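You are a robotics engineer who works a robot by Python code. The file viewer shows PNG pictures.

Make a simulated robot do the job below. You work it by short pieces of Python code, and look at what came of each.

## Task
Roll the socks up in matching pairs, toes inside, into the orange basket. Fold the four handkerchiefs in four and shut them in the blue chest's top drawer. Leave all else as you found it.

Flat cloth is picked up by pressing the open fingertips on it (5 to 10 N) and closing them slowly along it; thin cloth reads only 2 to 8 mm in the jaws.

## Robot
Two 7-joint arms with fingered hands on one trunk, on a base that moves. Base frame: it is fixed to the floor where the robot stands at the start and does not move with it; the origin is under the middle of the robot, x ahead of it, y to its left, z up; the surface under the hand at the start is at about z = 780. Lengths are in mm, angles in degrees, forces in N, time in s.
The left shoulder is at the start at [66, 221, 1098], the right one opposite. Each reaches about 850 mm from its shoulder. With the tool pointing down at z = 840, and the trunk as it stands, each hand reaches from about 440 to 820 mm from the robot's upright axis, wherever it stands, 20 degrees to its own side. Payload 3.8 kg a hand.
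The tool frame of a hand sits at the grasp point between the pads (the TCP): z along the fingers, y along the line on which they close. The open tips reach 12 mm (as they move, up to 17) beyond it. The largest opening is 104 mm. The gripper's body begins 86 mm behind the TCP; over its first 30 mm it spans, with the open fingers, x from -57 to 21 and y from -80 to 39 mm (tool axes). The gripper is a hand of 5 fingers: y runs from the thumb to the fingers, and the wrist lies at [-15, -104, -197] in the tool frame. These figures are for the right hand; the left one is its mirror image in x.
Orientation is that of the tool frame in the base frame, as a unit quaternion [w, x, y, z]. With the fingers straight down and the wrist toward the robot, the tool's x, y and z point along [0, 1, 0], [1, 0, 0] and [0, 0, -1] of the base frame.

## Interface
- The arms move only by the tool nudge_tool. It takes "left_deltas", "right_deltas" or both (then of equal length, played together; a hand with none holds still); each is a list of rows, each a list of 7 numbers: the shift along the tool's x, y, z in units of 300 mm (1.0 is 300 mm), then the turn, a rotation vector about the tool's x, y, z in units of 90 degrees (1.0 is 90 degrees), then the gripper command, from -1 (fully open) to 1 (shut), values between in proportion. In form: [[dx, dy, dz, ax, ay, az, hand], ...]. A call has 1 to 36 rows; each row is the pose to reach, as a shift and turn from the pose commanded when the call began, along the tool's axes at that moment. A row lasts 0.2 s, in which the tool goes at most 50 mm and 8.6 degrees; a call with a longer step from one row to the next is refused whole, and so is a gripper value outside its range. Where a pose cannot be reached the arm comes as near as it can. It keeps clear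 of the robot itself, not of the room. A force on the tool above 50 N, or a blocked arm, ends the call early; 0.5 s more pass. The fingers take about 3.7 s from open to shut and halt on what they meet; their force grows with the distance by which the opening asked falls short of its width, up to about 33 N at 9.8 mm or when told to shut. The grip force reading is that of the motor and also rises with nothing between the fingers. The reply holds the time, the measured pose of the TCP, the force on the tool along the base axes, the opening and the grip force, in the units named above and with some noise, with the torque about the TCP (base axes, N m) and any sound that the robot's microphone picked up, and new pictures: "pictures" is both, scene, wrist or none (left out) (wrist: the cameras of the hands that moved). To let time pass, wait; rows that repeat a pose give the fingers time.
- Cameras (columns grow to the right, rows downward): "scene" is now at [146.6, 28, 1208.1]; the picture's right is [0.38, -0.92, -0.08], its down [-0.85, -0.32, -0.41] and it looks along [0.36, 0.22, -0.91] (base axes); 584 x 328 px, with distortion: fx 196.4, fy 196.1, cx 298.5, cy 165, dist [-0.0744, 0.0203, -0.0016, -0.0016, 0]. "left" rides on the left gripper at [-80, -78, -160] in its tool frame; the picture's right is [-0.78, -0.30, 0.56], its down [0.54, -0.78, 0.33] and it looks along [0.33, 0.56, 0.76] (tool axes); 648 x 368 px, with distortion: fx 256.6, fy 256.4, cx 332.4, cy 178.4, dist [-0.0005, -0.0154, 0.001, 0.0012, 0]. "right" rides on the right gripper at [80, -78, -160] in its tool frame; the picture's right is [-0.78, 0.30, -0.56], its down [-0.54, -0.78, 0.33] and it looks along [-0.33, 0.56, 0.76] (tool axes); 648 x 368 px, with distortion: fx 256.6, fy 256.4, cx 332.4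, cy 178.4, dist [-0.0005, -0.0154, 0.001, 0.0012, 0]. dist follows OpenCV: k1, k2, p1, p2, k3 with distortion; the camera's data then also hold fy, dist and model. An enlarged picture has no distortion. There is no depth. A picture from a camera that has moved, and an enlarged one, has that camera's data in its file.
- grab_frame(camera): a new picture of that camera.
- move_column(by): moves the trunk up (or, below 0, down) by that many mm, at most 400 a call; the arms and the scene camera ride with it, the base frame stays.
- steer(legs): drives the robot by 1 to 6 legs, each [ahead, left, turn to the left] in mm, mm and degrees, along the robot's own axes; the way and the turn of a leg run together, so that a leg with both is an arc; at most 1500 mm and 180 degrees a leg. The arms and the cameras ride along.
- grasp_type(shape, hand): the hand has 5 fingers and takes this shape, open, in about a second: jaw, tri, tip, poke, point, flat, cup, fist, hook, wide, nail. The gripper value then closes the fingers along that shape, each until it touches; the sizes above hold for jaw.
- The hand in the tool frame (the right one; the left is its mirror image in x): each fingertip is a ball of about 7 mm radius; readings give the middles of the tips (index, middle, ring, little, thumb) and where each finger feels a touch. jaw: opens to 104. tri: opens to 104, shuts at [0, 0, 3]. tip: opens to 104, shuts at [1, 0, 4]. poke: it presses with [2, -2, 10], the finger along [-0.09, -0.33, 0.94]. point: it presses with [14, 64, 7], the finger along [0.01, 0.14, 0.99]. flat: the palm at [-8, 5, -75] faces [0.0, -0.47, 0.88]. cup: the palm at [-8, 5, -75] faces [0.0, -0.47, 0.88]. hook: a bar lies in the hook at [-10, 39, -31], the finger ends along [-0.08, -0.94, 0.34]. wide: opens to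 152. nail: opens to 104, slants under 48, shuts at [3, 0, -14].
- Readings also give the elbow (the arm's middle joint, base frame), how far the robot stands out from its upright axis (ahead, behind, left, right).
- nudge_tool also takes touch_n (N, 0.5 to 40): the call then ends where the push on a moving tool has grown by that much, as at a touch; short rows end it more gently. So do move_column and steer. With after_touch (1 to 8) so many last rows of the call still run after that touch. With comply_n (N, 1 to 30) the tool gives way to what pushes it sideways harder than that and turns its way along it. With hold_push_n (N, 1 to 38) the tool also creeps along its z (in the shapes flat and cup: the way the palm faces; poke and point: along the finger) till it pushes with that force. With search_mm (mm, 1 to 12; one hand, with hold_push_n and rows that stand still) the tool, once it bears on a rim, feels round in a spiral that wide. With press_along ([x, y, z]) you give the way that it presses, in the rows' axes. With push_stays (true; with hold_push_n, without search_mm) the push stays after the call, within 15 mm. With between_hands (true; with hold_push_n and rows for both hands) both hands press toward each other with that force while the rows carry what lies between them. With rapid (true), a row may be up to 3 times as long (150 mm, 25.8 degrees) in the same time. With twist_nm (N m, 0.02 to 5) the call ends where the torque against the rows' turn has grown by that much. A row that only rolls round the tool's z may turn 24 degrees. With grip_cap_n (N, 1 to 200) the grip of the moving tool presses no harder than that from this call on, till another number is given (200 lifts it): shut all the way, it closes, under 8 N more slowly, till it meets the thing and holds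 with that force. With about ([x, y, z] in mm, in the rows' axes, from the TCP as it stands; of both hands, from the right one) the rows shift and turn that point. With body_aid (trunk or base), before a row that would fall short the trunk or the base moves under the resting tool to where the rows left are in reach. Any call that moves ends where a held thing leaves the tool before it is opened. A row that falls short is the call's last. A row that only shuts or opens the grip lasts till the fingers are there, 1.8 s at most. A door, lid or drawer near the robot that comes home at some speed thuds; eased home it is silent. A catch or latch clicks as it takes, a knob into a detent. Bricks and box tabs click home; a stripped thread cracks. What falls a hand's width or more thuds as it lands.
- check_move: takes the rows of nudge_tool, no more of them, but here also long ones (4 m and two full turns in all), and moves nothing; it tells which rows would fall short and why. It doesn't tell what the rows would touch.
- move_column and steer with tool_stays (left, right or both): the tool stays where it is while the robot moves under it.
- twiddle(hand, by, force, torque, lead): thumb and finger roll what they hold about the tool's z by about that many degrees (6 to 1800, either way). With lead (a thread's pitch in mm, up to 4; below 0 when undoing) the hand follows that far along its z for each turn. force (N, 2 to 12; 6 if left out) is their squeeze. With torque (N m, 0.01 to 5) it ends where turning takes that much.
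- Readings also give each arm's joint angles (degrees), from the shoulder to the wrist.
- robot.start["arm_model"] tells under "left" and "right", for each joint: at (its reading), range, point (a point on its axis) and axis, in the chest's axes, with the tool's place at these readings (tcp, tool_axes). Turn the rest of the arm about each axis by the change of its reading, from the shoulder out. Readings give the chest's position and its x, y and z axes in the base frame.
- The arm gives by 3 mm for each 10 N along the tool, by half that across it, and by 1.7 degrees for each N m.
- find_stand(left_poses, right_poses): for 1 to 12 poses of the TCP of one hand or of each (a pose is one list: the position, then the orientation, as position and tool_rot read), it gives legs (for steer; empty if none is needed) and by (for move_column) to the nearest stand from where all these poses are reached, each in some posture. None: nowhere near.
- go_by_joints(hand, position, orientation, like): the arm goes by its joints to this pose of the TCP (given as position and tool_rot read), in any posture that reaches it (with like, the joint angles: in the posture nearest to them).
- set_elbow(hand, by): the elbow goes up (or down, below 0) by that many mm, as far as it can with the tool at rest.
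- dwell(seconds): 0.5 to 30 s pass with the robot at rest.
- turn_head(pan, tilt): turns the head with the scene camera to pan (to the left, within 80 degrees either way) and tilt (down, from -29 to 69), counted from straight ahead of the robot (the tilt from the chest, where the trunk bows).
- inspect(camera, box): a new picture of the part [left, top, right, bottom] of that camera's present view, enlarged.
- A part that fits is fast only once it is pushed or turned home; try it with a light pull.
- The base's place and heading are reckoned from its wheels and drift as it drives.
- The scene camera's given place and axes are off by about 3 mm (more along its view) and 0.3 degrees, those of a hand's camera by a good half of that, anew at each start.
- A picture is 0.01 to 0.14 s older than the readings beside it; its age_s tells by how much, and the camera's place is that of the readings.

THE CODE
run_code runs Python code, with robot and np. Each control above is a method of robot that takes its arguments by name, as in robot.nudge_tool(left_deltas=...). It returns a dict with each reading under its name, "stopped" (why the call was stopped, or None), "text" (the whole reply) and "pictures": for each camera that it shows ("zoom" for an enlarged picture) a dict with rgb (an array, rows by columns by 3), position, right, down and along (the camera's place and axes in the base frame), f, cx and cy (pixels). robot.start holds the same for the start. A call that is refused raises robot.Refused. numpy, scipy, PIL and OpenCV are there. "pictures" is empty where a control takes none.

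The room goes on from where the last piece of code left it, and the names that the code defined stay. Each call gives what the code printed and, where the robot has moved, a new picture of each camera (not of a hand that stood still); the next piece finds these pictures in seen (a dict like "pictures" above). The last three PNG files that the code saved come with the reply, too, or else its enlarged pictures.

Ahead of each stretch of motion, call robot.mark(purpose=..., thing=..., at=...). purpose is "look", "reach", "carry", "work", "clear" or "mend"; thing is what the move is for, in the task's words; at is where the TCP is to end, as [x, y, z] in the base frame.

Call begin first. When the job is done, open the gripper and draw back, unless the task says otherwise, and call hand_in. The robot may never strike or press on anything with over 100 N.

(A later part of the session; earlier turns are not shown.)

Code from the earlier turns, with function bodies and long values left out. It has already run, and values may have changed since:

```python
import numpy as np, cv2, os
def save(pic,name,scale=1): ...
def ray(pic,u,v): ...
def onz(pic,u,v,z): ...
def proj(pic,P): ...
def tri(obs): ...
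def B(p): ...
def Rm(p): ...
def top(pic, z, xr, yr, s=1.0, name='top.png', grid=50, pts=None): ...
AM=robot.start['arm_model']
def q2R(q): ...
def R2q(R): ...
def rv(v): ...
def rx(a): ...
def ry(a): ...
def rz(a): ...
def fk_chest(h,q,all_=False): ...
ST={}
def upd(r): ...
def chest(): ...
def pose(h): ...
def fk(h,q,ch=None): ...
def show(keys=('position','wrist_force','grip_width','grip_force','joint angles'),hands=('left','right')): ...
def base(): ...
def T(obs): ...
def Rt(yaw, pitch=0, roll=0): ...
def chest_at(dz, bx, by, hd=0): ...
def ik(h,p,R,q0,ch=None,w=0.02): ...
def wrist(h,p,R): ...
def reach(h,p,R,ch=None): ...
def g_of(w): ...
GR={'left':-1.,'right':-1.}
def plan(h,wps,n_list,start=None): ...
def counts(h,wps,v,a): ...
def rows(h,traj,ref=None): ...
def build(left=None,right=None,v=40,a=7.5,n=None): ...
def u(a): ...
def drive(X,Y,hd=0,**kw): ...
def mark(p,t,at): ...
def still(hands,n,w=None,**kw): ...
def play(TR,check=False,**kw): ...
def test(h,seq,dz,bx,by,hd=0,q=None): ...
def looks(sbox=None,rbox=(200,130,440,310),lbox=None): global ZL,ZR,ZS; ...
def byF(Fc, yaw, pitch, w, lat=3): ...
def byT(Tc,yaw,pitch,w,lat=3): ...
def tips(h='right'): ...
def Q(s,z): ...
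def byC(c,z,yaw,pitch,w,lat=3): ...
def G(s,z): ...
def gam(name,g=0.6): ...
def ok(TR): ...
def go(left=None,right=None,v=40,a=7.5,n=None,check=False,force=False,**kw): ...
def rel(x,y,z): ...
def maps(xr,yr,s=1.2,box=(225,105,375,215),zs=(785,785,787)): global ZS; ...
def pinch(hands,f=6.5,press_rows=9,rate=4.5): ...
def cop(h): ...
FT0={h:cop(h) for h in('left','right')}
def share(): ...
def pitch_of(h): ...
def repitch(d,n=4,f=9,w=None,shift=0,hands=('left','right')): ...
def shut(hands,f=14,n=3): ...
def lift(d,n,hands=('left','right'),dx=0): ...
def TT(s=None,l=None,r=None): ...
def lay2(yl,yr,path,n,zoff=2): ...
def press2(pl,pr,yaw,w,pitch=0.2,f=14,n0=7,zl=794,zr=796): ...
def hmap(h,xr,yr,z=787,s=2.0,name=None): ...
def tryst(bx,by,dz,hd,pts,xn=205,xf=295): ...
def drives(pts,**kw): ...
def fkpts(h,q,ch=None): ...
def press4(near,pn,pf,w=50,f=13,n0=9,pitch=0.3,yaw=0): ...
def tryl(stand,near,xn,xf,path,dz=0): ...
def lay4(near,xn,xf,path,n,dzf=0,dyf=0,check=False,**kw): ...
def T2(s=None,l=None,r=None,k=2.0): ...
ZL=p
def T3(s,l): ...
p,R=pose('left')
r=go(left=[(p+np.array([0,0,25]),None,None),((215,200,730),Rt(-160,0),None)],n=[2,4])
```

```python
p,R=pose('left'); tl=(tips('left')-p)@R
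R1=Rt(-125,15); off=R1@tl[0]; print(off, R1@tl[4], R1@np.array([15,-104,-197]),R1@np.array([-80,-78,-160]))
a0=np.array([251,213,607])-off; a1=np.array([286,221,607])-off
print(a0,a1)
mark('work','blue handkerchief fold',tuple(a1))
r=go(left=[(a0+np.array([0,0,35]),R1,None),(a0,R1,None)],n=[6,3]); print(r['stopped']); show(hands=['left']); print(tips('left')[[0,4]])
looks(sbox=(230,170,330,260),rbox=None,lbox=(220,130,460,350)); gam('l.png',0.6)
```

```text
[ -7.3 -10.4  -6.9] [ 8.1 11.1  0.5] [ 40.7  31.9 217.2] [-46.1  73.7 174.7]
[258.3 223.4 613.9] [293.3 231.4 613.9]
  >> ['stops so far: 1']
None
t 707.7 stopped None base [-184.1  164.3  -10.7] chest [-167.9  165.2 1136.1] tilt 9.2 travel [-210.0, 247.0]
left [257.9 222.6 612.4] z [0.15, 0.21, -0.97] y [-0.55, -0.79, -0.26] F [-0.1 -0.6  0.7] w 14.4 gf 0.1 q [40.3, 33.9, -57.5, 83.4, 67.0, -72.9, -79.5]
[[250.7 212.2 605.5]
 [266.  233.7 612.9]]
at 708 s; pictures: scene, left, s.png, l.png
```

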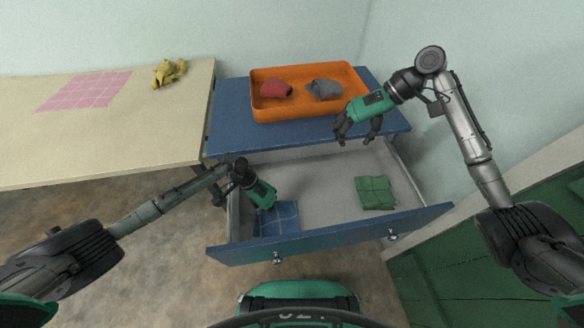

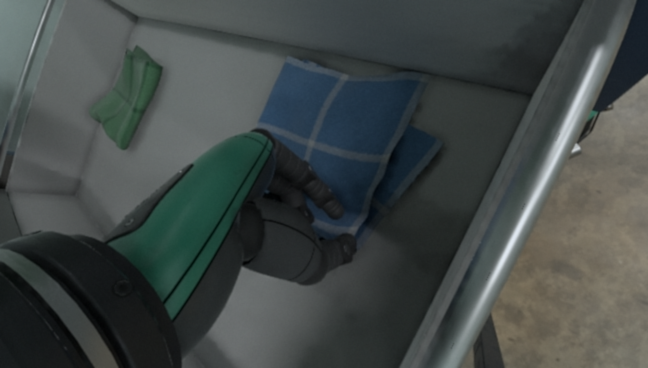

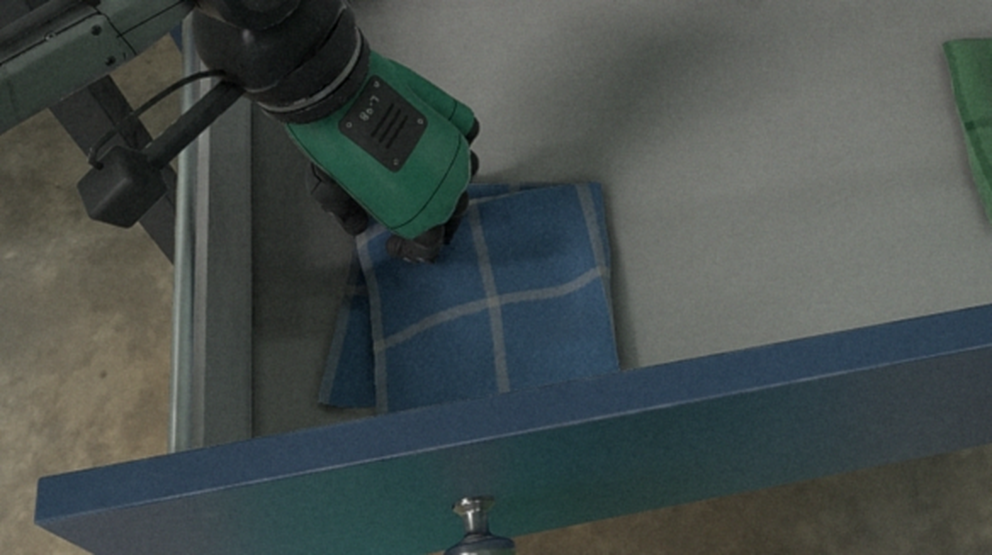

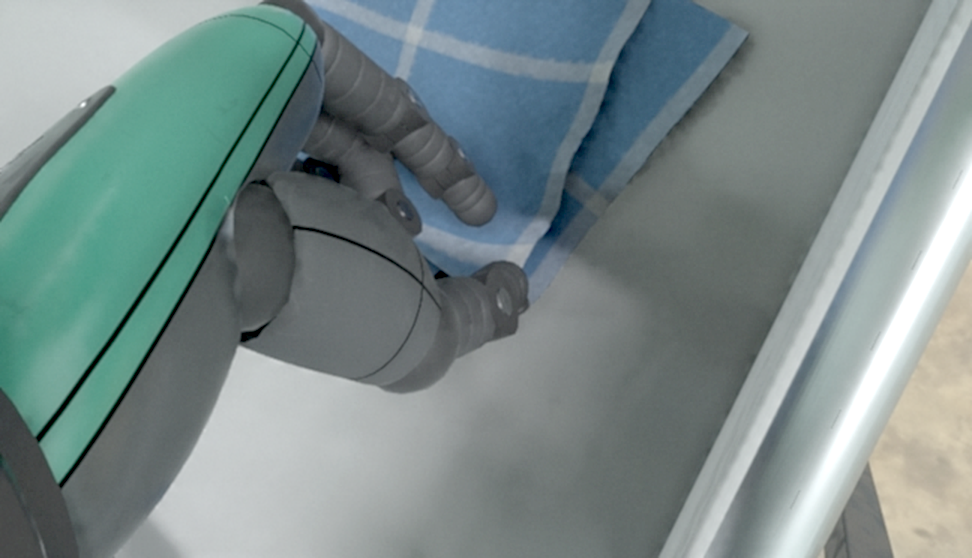

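```python
print('stripe cross',T3((362,240),(520,253)))
print('mid cross',T3((380,343),(600,73)))
print('B',T3((320,404),(748,35)))
print('centre',T3((492,301),(412,35)))
```

```text
stripe cross (array([257.7, 231.3, 604.1]), [0.6, 0.6])
mid cross (array([198.9, 227.2, 592.4]), [0.0, 0.0])
B (array([173. , 262.4, 588.2]), [0.3, 0.3])
centre (array([209.6, 161.5, 599.5]), [1.1, 1.1])
at 708 s; pictures: none, as the robot has not moved
```

```python
p,R=pose('left')
r=go(left=[(p+np.array([1,0,-3]),None,None),(p+np.array([34,8,-3.5]),None,None)],n=[1,6]); print(r['stopped']); show(hands=['left']); print(tips('left')[[0,4]])
looks(sbox=(230,170,330,260),rbox=None,lbox=(220,50,460,300)); gam('l.png',0.6)
```

```text
>> ['stops so far: 1']
None
t 709.6 stopped None base [-184.1  164.3  -10.7] chest [-167.9  165.2 1136.1] tilt 9.2 travel [-210.0, 247.0]
left [292.3 231.  610.3] z [0.15, 0.21, -0.97] y [-0.55, -0.79, -0.26] F [-0.5 -0.6  0.7] w 14.4 gf 0.1 q [43.7, 31.1, -56.5, 74.6, 69.0, -73.8, -85.4]
[[285.1 220.6 603.4]
 [300.4 242.1 610.8]]
at 710 s; pictures: scene, left, s.png, l.png
```

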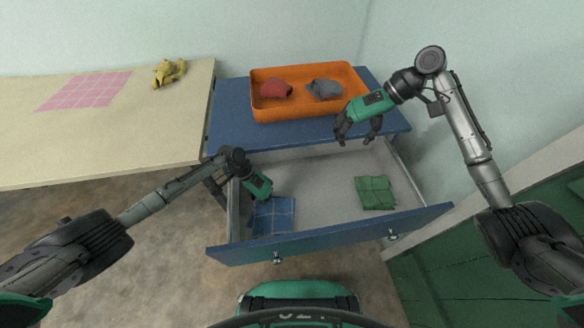

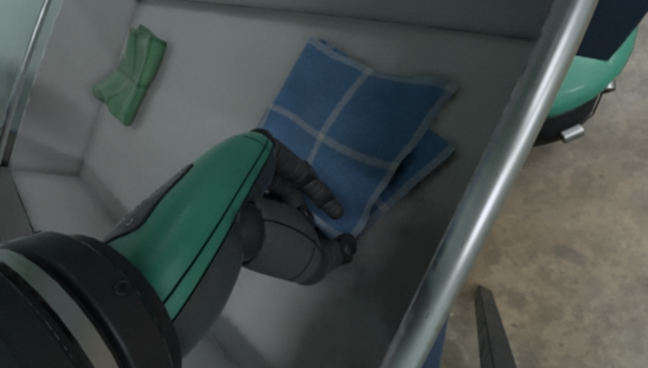

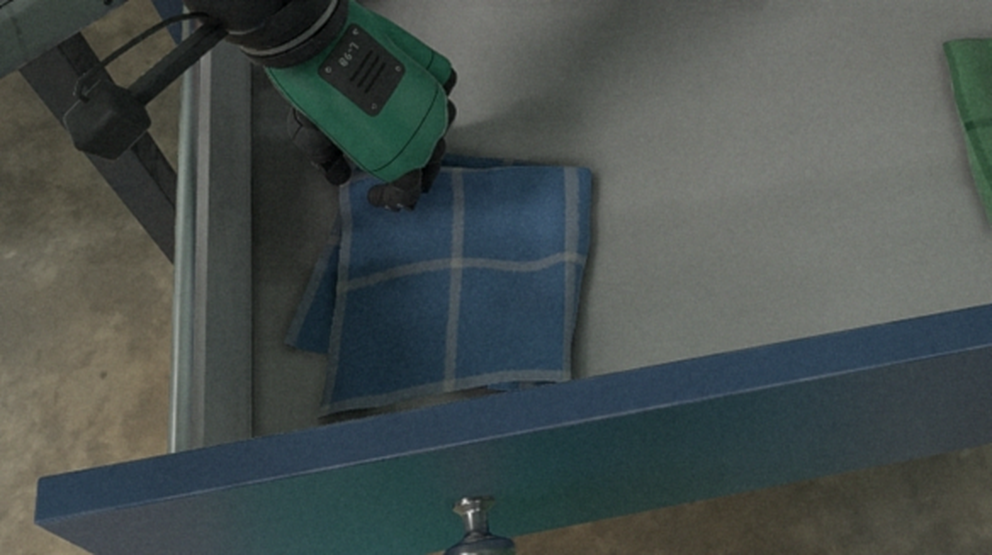

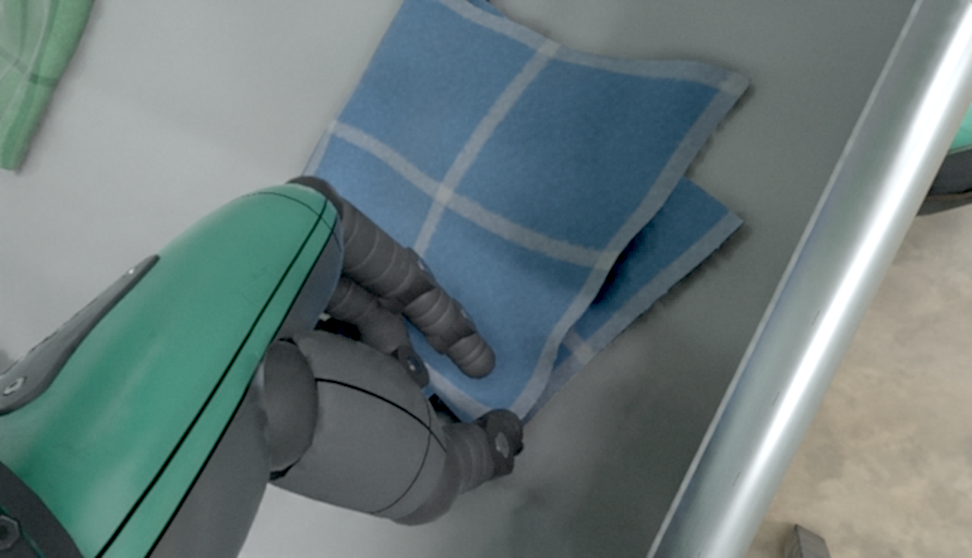

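```python
A_=T3((321,415),(749,80));B_=T3((287,344),(742,221))
print(A_,B_,np.linalg.norm(A_[0]-B_[0]))
print('mid cross',T3((343,287),(604,260)))
print('centre',T3((457,264),(444,195)))
print('ridge mid',T3((583,258),(332,125)))
print('front mid',T3((450,383),(548,50)))
r_=robot.inspect(camera='left',box=[270,20,470,170]);Z2=r_['pictures']['zoom'];save(Z2,'a.png',1.8);gam('a.png',0.55)
r_=robot.inspect(camera='scene',box=[250,190,310,245]);Z3=r_['pictures']['zoom'];save(Z3,'b.png',1.8);gam('b.png',0.55)
r_=robot.inspect(camera='right',box=[0,0,648,368]);Z4=r_['pictures']['zoom'];save(Z4,'r.png',1.5)
```

```text
(array([166. , 262.9, 589.5]), [0.8, 0.8]) (array([209.1, 279.4, 589.5]), [0.2, 0.2]) 46.12811787110837
mid cross (array([235.9, 245.4, 592.7]), [0.6, 0.6])
centre (array([235.2, 178.6, 598.8]), [0.9, 0.9])
ridge mid (array([225. , 106.6, 597.1]), [0.0, 0.0])
front mid (array([170.1, 191.1, 590.6]), [0.0, 0.0])
at 710 s; pictures: a.png, b.png, r.png
```

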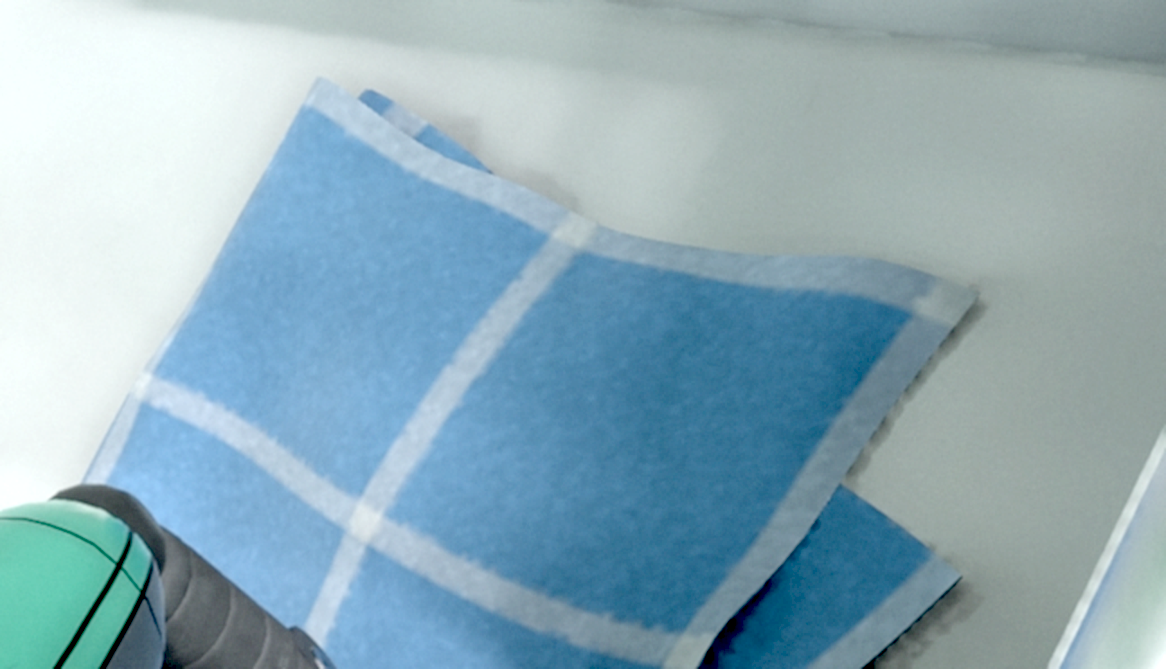

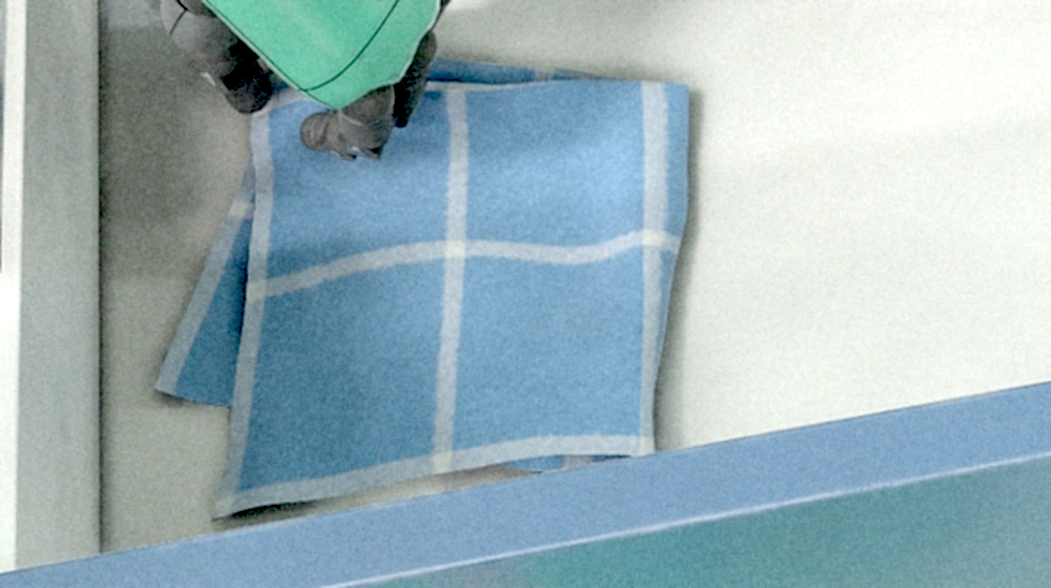

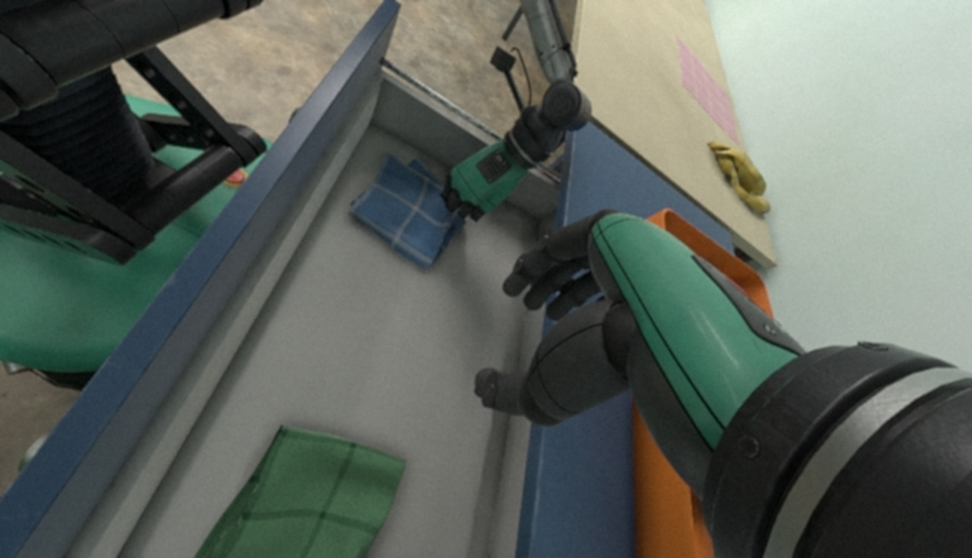

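```python
p,R=pose('left')
r=go(left=[(p+np.array([3,-1,3]),None,None),(p+np.array([16,-4,3.5]),None,None),(p+np.array([12,-6,25]),None,None),((250,190,740),Rt(-110,5),None)],n=[1,3,2,4]); print(r['stopped']); show(hands=['left'])
looks(sbox=(230,170,330,260),rbox=None,lbox=(220,100,480,320)); gam('l.png',0.6)
top(ZL,590,(120,350),(60,300),3,'a.png',20); gam('a.png',0.6)
```

```text
>> ['stops so far: 1']
None
t 712.1 stopped None base [-184.1  164.3  -10.7] chest [-168.1  165.2 1136.1] tilt 9.2 travel [-210.0, 247.0]
left [249.7 190.3 739.9] z [0.03, 0.08, -1.0] y [-0.34, -0.94, -0.08] F [-0.2 -0.2  0.8] w 14.4 gf 0.1 q [40.9, 40.9, -47.9, 101.9, 77.0, -76.3, -58.3]
at 712 s; pictures: scene, left, s.png, l.png, a.png
```

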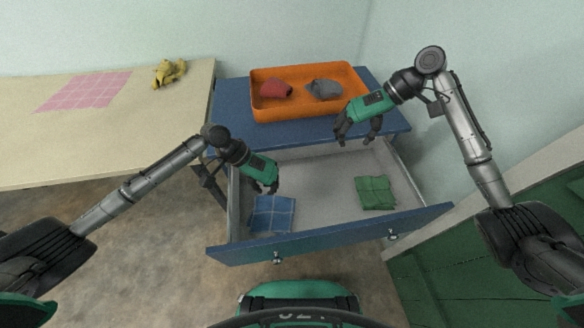

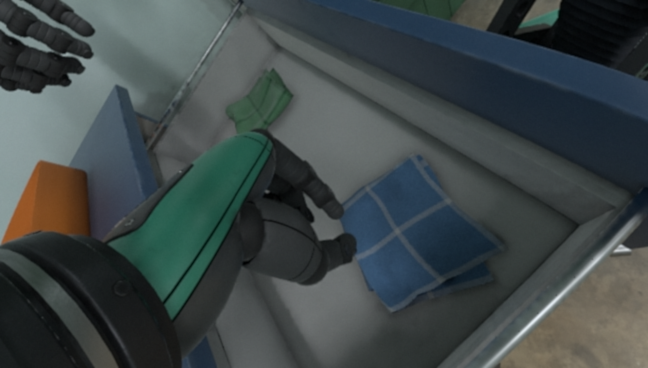

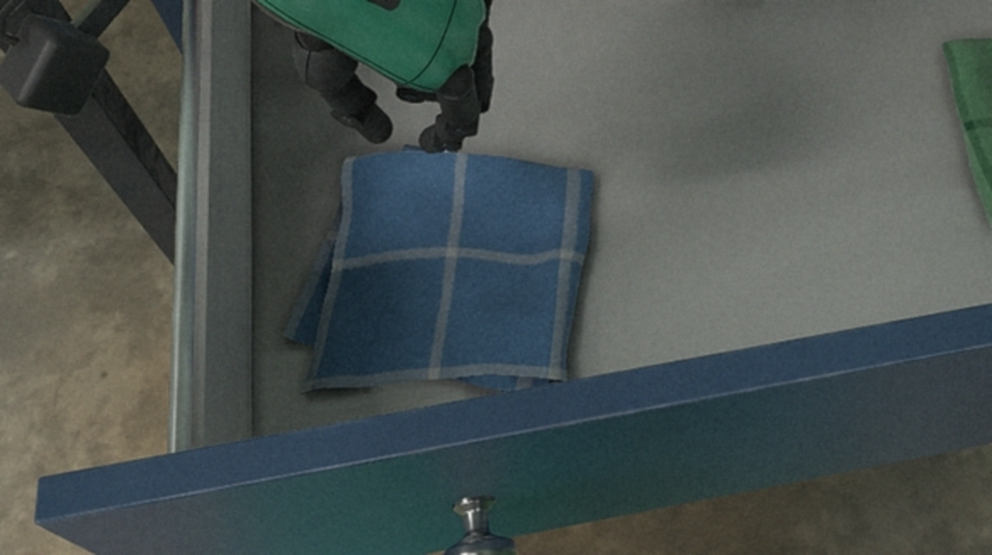

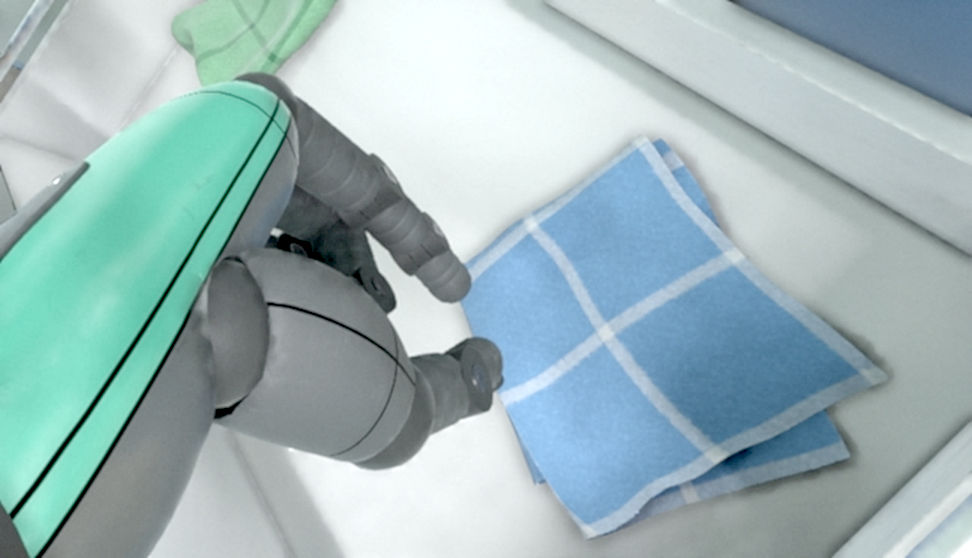

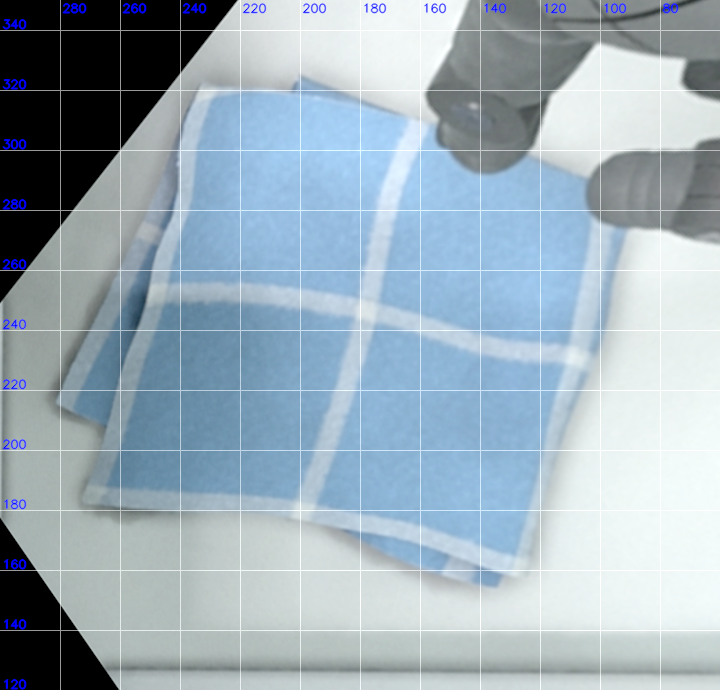

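```python
ZS=robot.inspect(camera='scene',box=[20,45,200,125])['pictures']['zoom']; save(ZS,'s.png',2)
top(ZS,783,(650,1080),(440,1120),1.6,'a.png',50)
```

```text
at 712 s; pictures: s.png, a.png
```

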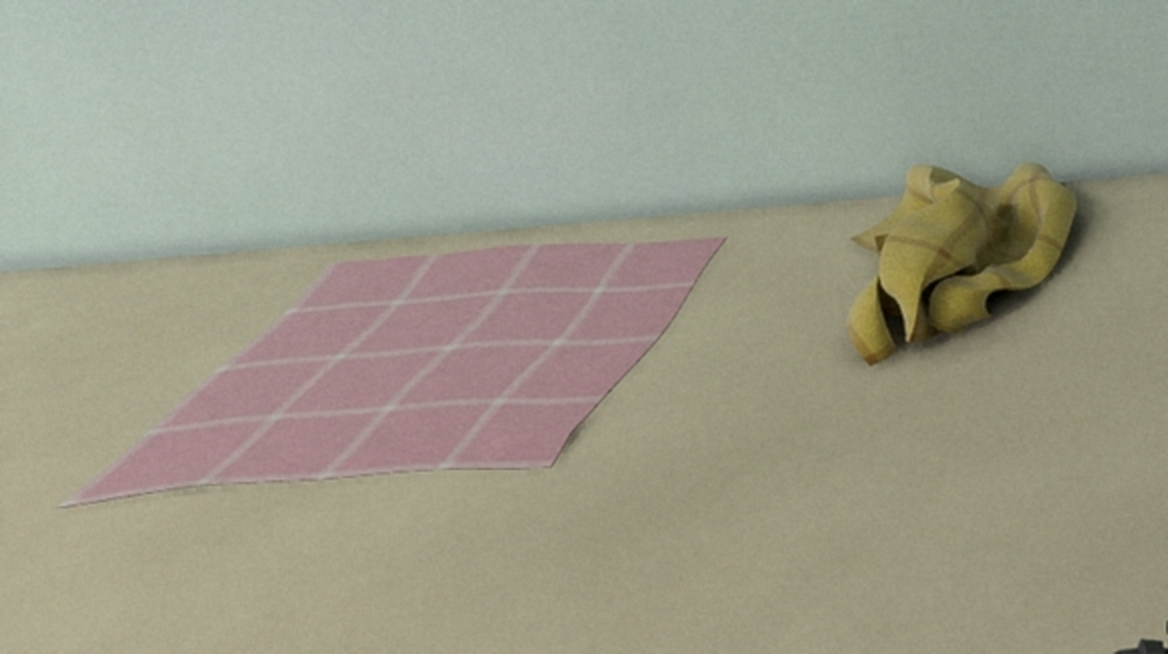

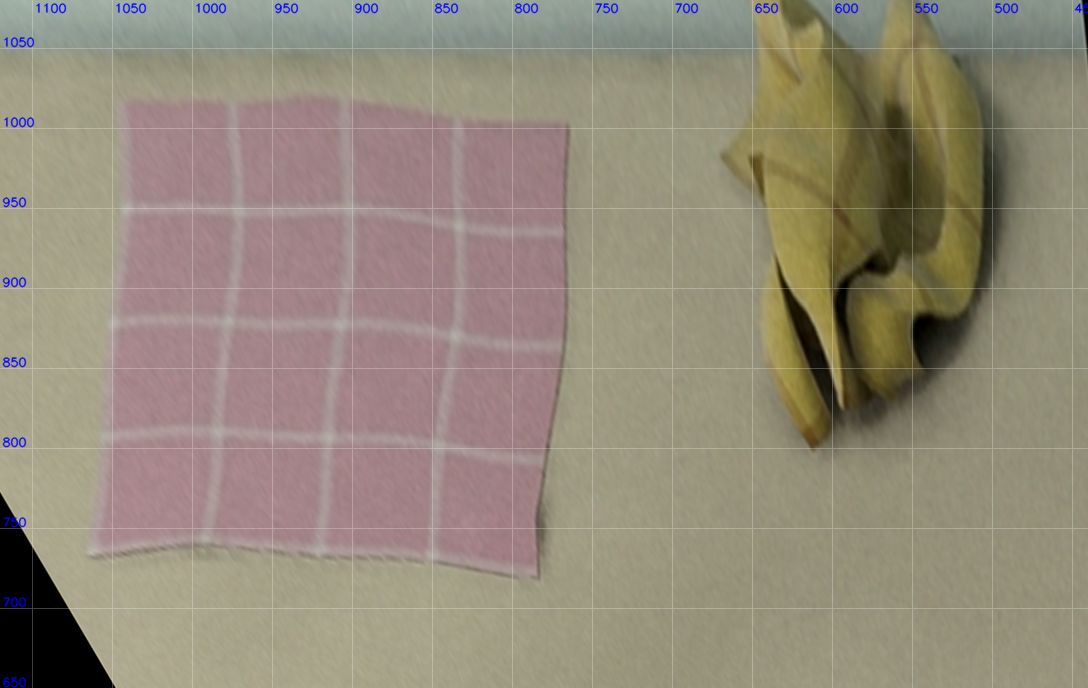

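```python
q0={'left':[20,25,-20,80,20,-30,-10],'right':[20,25,-20,80,20,-30,-10]}
for dz in (0,30,55):
  for bx in (120,150):
    ch=chest_at(dz,bx,908,0)
    print('dz',dz,'bx',bx)
    q={h:ST[h+'_joint angles'] for h in ('left','right')}
    for (x,z,pt) in [(600,880,0),(876,797,0),(640,945,0),(628,922,0),(680,862,10),(758,806,25)]:
        s=' %d %d'%(x,z)
        for h,y in (('left',1022),('right',795)):
            P=np.array([x,y,z],float);A=ik(h,P,Rt(0,pt),q[h],ch);q[h]=A[0]
            s+=' | reach %d e%.1f %s'%(reach(h,P,Rt(0,pt),ch),A[1],np.round(A[0]).astype(int).tolist())
        print(s)
print(AM['left']['range'])
fs=robot.find_stand(left_poses=[list(B((876,1022,795)))+list(quat(Rt(0)))] ) if 'quat' in globals() else None
print(fs and fs['text'])
```

```text
dz 0 bx 120
 600 880 | reach 323 e0.0 [43, 30, -34, 129, 22, -105, 46] | reach 323 e0.0 [35, 17, -26, 129, 10, -109, 33]
 876 797 | reach 601 e0.0 [74, 5, -38, 41, 22, -61, 23] | reach 601 e0.0 [72, 0, -26, 41, 12, -62, 19]
 640 945 | reach 363 e0.0 [55, 23, -31, 120, 25, -111, 40] | reach 363 e0.0 [51, 16, -26, 120, 17, -114, 33]
 628 922 | reach 350 e0.0 [51, 25, -31, 123, 24, -109, 42] | reach 350 e0.0 [46, 18, -26, 123, 16, -112, 34]
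 680 862 | reach 435 e0.0 [54, 21, -33, 102, 26, -103, 36] | reach 435 e0.0 [50, 14, -27, 102, 19, -106, 30]
 758 806 | reach 571 e0.0 [69, 8, -34, 58, 29, -95, 23] | reach 572 e0.0 [67, 5, -27, 58, 22, -96, 20]
dz 0 bx 150
 600 880 | reach 294 e0.0 [40, 31, -33, 135, 21, -108, 47] | reach 294 e0.0 [30, 16, -25, 135, 6, -112, 31]
 876 797 | reach 572 e0.0 [67, 10, -38, 58, 20, -68, 27] | reach 572 e0.0 [63, 3, -24, 57, 9, -70, 20]
 640 945 | reach 335 e0.0 [53, 26, -31, 126, 27, -114, 44] | reach 335 e0.0 [54, 26, -31, 126, 27, -114, 44]
 628 922 | reach 321 e0.0 [49, 28, -32, 129, 26, -112, 45] | reach 321 e0.0 [49, 28, -32, 129, 25, -112, 45]
 680 862 | reach 406 e0.0 [51, 24, -34, 110, 28, -105, 40] | reach 406 e0.0 [51, 24, -34, 110, 28, -105, 40]
 758 806 | reach 542 e0.0 [64, 13, -36, 70, 31, -99, 28] | reach 542 e0.0 [64, 12, -36, 70, 31, -99, 28]
dz 30 bx 120
 600 880 | reach 335 e0.0 [36, 29, -34, 126, 18, -100, 43] | reach 336 e0.0 [28, 15, -24, 126, 5, -103, 29]
 876 797 | reach 616 e0.1 [75, 0, -35, 27, 20, -53, 20] | reach 616 e0.1 [73, -3, -23, 27, 9, -53, 16]
 640 945 | reach 370 e0.0 [51, 26, -33, 118, 25, -105, 42] | reach 370 e0.0 [42, 10, -22, 118, 8, -110, 26]
 628 922 | reach 358 e0.0 [46, 28, -34, 121, 24, -103, 43] | reach 358 e0.0 [37, 12, -23, 121, 7, -108, 27]
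 680 862 | reach 447 e0.0 [51, 22, -36, 99, 27, -97, 37] | reach 447 e0.0 [43, 8, -22, 99, 10, -102, 23]
 758 806 | reach 585 e0.0 [68, 7, -37, 51, 30, -89, 22] | reach 586 e0.0 [64, 0, -21, 51, 14, -91, 16]
dz 30 bx 150
 600 880 | reach 307 e0.0 [34, 32, -35, 132, 18, -102, 47] | reach 307 e0.0 [24, 15, -25, 132, 4, -105, 30]
 876 797 | reach 587 e0.0 [65, 7, -38, 50, 19, -62, 26] | reach 588 e0.0 [62, 1, -23, 49, 8, -63, 19]
 640 945 | reach 341 e0.0 [46, 25, -31, 125, 22, -109, 41] | reach 341 e0.0 [38, 10, -22, 125, 7, -113, 26]
 628 922 | reach 329 e0.0 [41, 27, -32, 127, 20, -107, 42] | reach 330 e0.0 [33, 12, -23, 127, 6, -110, 27]
 680 862 | reach 418 e0.0 [45, 22, -33, 107, 24, -101, 37] | reach 418 e0.0 [38, 9, -22, 107, 9, -105, 24]
 758 806 | reach 556 e0.0 [61, 10, -34, 64, 28, -94, 25] | reach 556 e0.0 [57, 2, -21, 64, 13, -97, 18]
dz 55 bx 120
 600 880 | reach 348 e0.0 [30, 27, -33, 123, 14, -96, 41] | reach 348 e0.0 [24, 15, -24, 123, 4, -98, 29]
 876 797 | reach 630 e4.3 [78, -5, -41, 11, 26, -42, 18] | reach 630 e4.4 [77, -5, -32, 11, 18, -42, 17]
 640 945 | reach 377 e93.5 [97, -13, -44, 3, 34, -96, 14] | reach 378 e93.4 [97, -14, -31, 3, 22, -96, 14]
 628 922 | reach 368 e97.7 [95, -14, -50, 3, 39, -95, 15] | reach 368 e97.6 [94, -14, -33, 3, 23, -95, 15]
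 680 862 | reach 459 e61.7 [89, -10, -52, 3, 44, -84, 12] | reach 459 e61.6 [89, -11, -33, 3, 25, -84, 12]
 758 806 | reach 598 e8.6 [85, -8, -51, 3, 46, -71, 10] | reach 598 e8.6 [84, -8, -31, 3, 27, -71, 10]
dz 55 bx 150
 600 880 | reach 320 e0.0 [27, 29, -33, 129, 13, -98, 43] | reach 320 e0.0 [19, 15, -25, 129, 2, -100, 29]
 876 797 | reach 602 e0.0 [64, 3, -34, 41, 16, -56, 23] | reach 602 e0.0 [62, -1, -23, 40, 7, -57, 18]
 640 945 | reach 348 e0.0 [38, 22, -29, 123, 16, -106, 37] | reach 349 e0.0 [33, 10, -22, 123, 5, -108, 25]
 628 922 | reach 339 e0.0 [34, 23, -30, 125, 15, -103, 38] | reach 339 e0.0 [28, 12, -23, 125, 4, -105, 26]
 680 862 | reach 430 e0.0 [39, 19, -30, 104, 19, -98, 33] | reach 430 e0.0 [35, 9, -22, 104, 8, -100, 23]
 758 806 | reach 569 e0.0 [58, 7, -30, 59, 23, -90, 22] | reach 569 e0.0 [55, 1, -20, 59, 12, -92, 17]
[[-66.0, 170.0], [-23.0, 147.0], [-147.0, 147.0], [2.0, 144.0], [-164.0, 164.0], [-115.0, 115.0], [-172.0, 172.0]]
None
at 712 s; pictures: none, as the robot has not moved
```

```python
mark('reach','pink handkerchief',(876,1022,800))
r=go(left=[((250,195,830),Rt(-85,0),None),((270,205,885),Rt(-45,0),None)],right=[((272,-58,882),Rt(55,0),None),((275,-55,885),Rt(20,0),None)],n=[4,6]); print(r['stopped'])
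r=robot.grasp_type(shape='jaw',hand='left'); upd(r); GR['left']=-1
r=drives([(-205,610,0),(148,908,0)]); show()
maps((680,1060),(740,1090),1.3,box=(200,40,420,190),zs=(782,783,784))
```

```text
>> ['stops so far: 1']
None
t 721.5 stopped None base [138.3 905.3   0.4] chest [ 149.   903.5 1136.6] tilt 9.1 travel [-210.0, 246.0]
left [ 572.1 1028.2  885. ] z [0.0, 0.0, -1.0] y [0.83, -0.55, 0.0] F [-0.1 -0.7  0.6] w 95.9 gf 0.1 q [38.4, 51.3, -34.5, 131.3, 50.3, -77.5, 22.1]
right [627.  774.1 885.8] z [0.0, 0.0, -1.0] y [0.85, 0.52, 0.0] F [0.5 1.  0.7] w 43.5 gf 0.2 q [33.0, 30.7, -20.4, 120.8, 40.2, -89.5, 7.3]
at 722 s; pictures: scene, right, left, a.png
```

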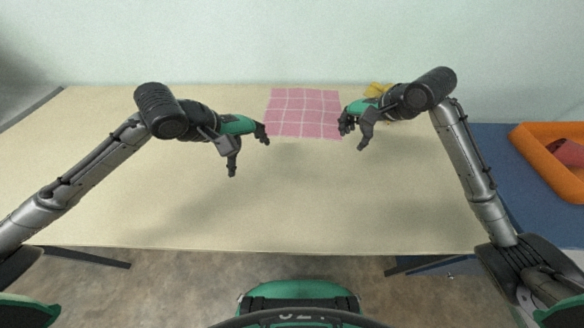

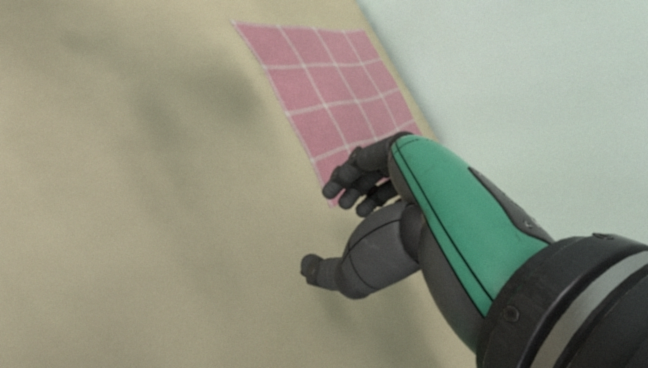

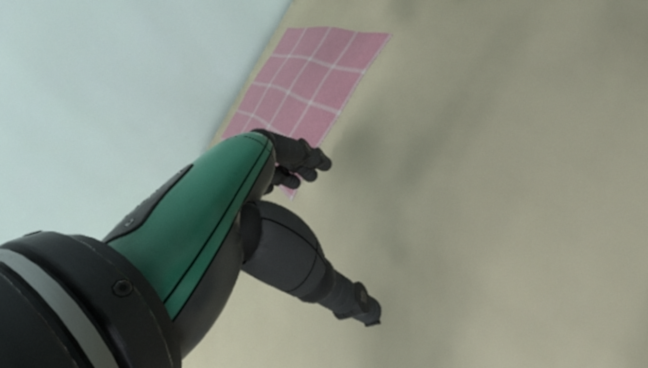

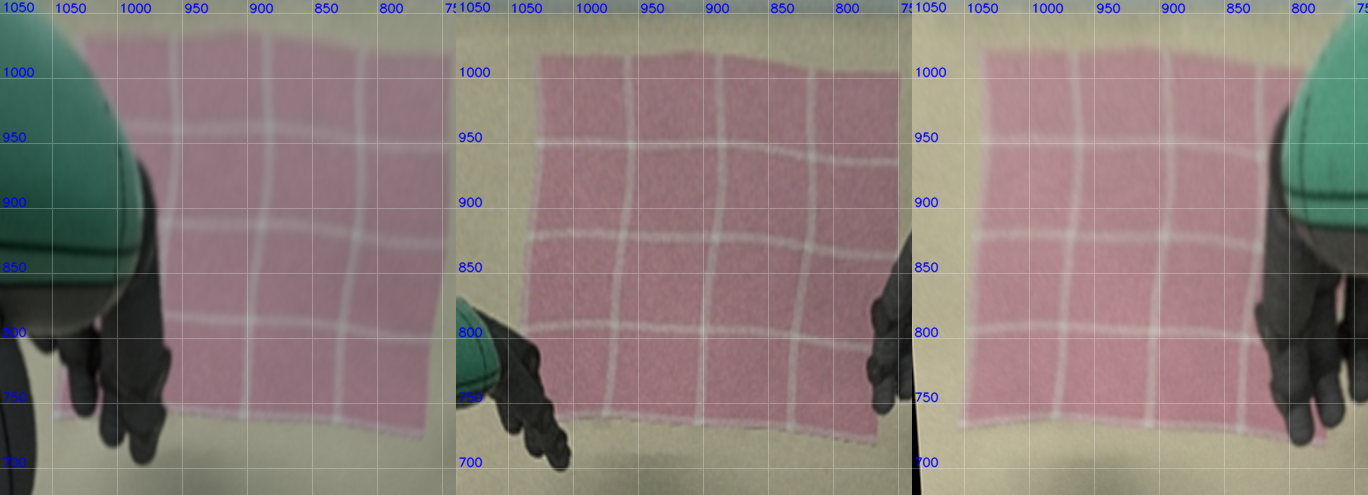

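```python
R0=Rt(-3,0.2)
r=go(left=[((780,1012,850),Rt(-12,0),60),((878,1008,810),R0,46)],right=[((790,777,850),Rt(4,0),46),((864,779,812),R0,46)],n=[7,4]); print(r['stopped']); show()
for h in('left','right'): FT0[h]=cop(h); print(h,tips(h)[[0,1,2,4]])
maps((780,980),(720,1070),1.3,box=(230,60,390,160),zs=(781,783,783.5))
```

```text
>> ['stops so far: 1']
None
t 726.5 stopped None base [138.1 905.1   0.5] chest [ 149.5  904.3 1136.7] tilt 9.1 travel [-210.0, 246.0]
left [ 878.2 1008.8  809.7] z [-0.0, -0.0, -1.0] y [1.0, -0.05, -0.0] F [-0.1 -0.6  0.8] w 45.9 gf 0.1 q [73.6, 3.7, -44.1, 35.9, 28.2, -56.0, 20.8]
right [864.  780.1 811.9] z [-0.01, 0.0, -1.0] y [1.0, -0.05, -0.01] F [0.2 1.1 0.6] w 43.5 gf 0.1 q [65.4, 6.5, -33.3, 49.3, 15.8, -64.5, 25.8]
left [[ 908.3 1000.7  805.8]
 [ 909.1 1017.9  805.5]
 [ 909.2 1035.3  809.5]
 [ 847.7 1010.7  807.3]]
right [[893.8 784.3 807.4]
 [892.8 767.9 808.1]
 [892.7 751.1 810.5]
 [834.5 782.4 808.7]]
at 727 s; pictures: scene, right, left, a.png
```

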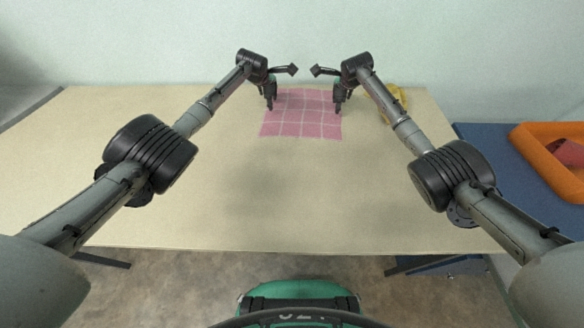

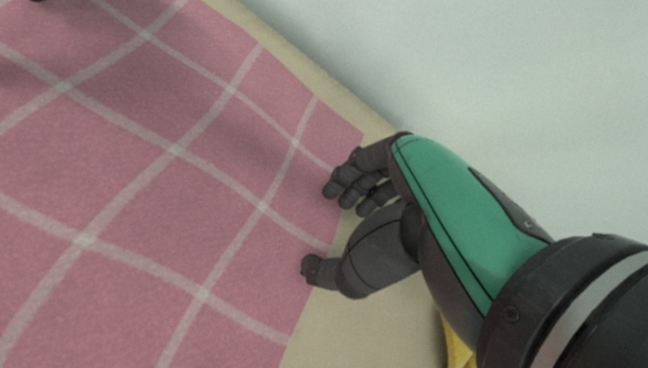

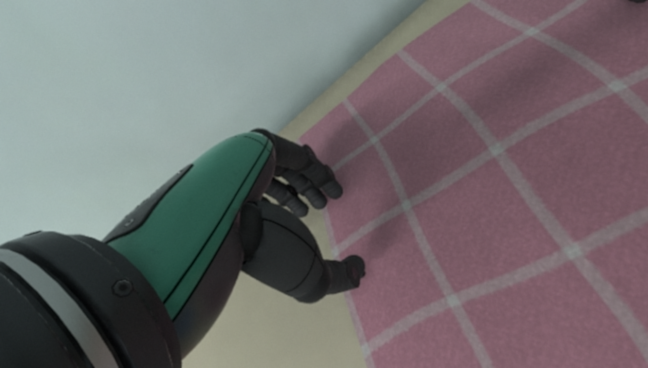

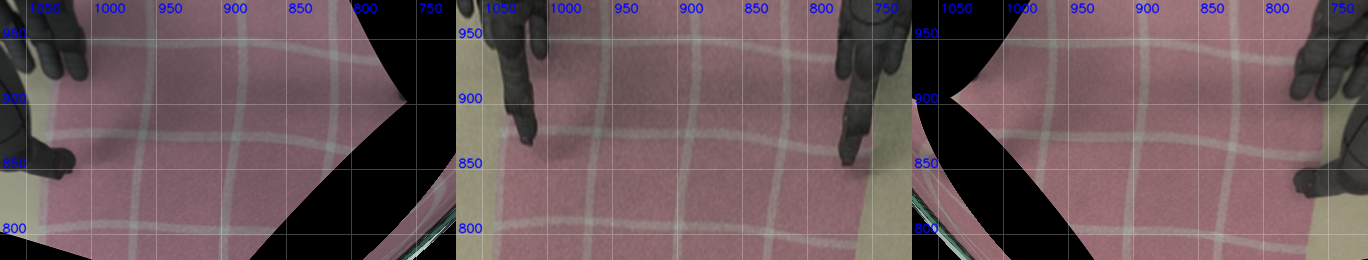

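```python
r=go(left=[((877,1008,794),R0,46)],right=[((861,781,796),R0,46)],n=[2])
r=still(['left','right'],4,hold_push_n=14); print(r['stopped']); share(); show()
```

```text
>> ['stops so far: 1']
  >> ['left_touch: [-, -, -, -, [-4.4, -36.4, 12.5]]', 'stops so far: 1']
None
left [ 878.  1007.4  793.3] Fz 13.0 CoP tool x,y [-4.3 14.8] tips z [789.6 789.5 793.6 789.9]
right [861.7 780.9 797.1] Fz 11.8 CoP tool x,y [-5.1  5.6] tips z [793.  793.7 796.1 794.8]
t 728.7 stopped None base [138.1 905.1   0.5] chest [ 146.2  904.4 1136.9] tilt 9.0 travel [-210.0, 246.0]
left [ 878.  1007.4  793.3] z [0.01, -0.0, -1.0] y [1.0, -0.05, 0.01] F [-1.   1.3 13.8] w 46.3 gf 0.0 q [73.7, 1.7, -44.1, 30.9, 27.4, -52.1, 20.6]
right [861.7 780.9 797.1] z [0.01, 0.0, -1.0] y [1.0, -0.05, 0.01] F [ 1.7  0.4 12.4] w 46.3 gf 0.1 q [64.1, 6.0, -33.6, 48.2, 14.6, -62.0, 26.9]
at 729 s; pictures: scene, right, left
```

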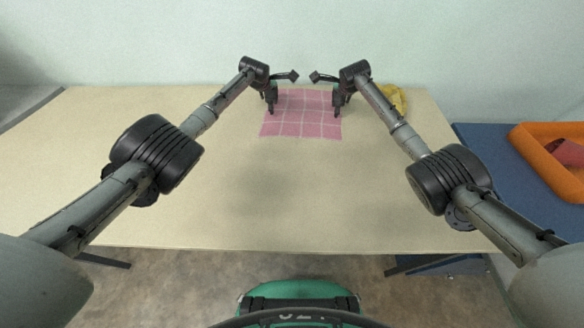

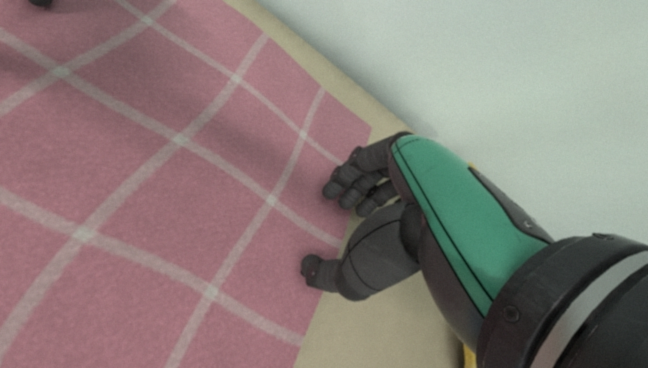

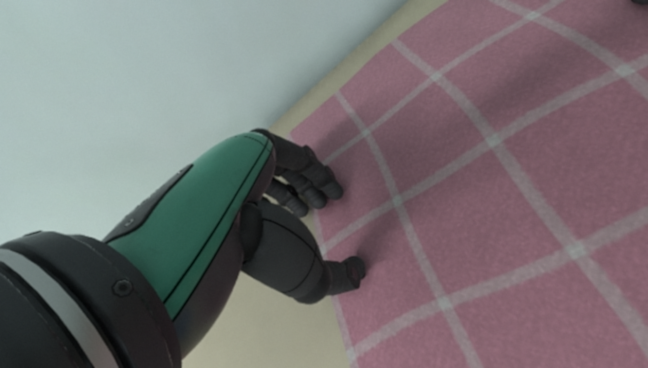

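```python
mark('work','pink handkerchief',(740,895,806))
shut(['left','right'],f=14)
r=lift(45,5); print(r['stopped']); show()
looks(sbox=(230,50,390,160),rbox=(200,130,440,310),lbox=(220,130,460,310))
```

```text
>> ['left_touch: [[-11.1, 8.6, 11.1], -, -, -, -]', 'stops so far: 1']
  shut [('left', 0.6, 33.3, 15.2, np.float64(792.0)), ('right', 0.0, 32.9, 13.4, np.float64(797.6))] 732.0
  >> ['stops so far: 1']
None
t 733.5 stopped None base [138.1 905.1   0.5] chest [ 149.7  904.1 1136.9] tilt 9.2 travel [-210.0, 246.0]
left [ 877.8 1007.5  825.9] z [-0.01, 0.0, -1.0] y [1.0, -0.05, -0.01] F [-0.2 -1.2  0.5] w 0.0 gf 32.9 q [74.2, 4.0, -43.2, 37.9, 27.4, -58.9, 21.3]
right [861.8 780.6 833. ] z [-0.0, -0.0, -1.0] y [1.0, -0.05, -0.0] F [0.1 1.8 0.2] w 0.0 gf 33.3 q [65.7, 6.9, -32.6, 52.8, 15.2, -68.1, 26.2]
at 734 s; pictures: scene, right, left, s.png, r.png, l.png
```

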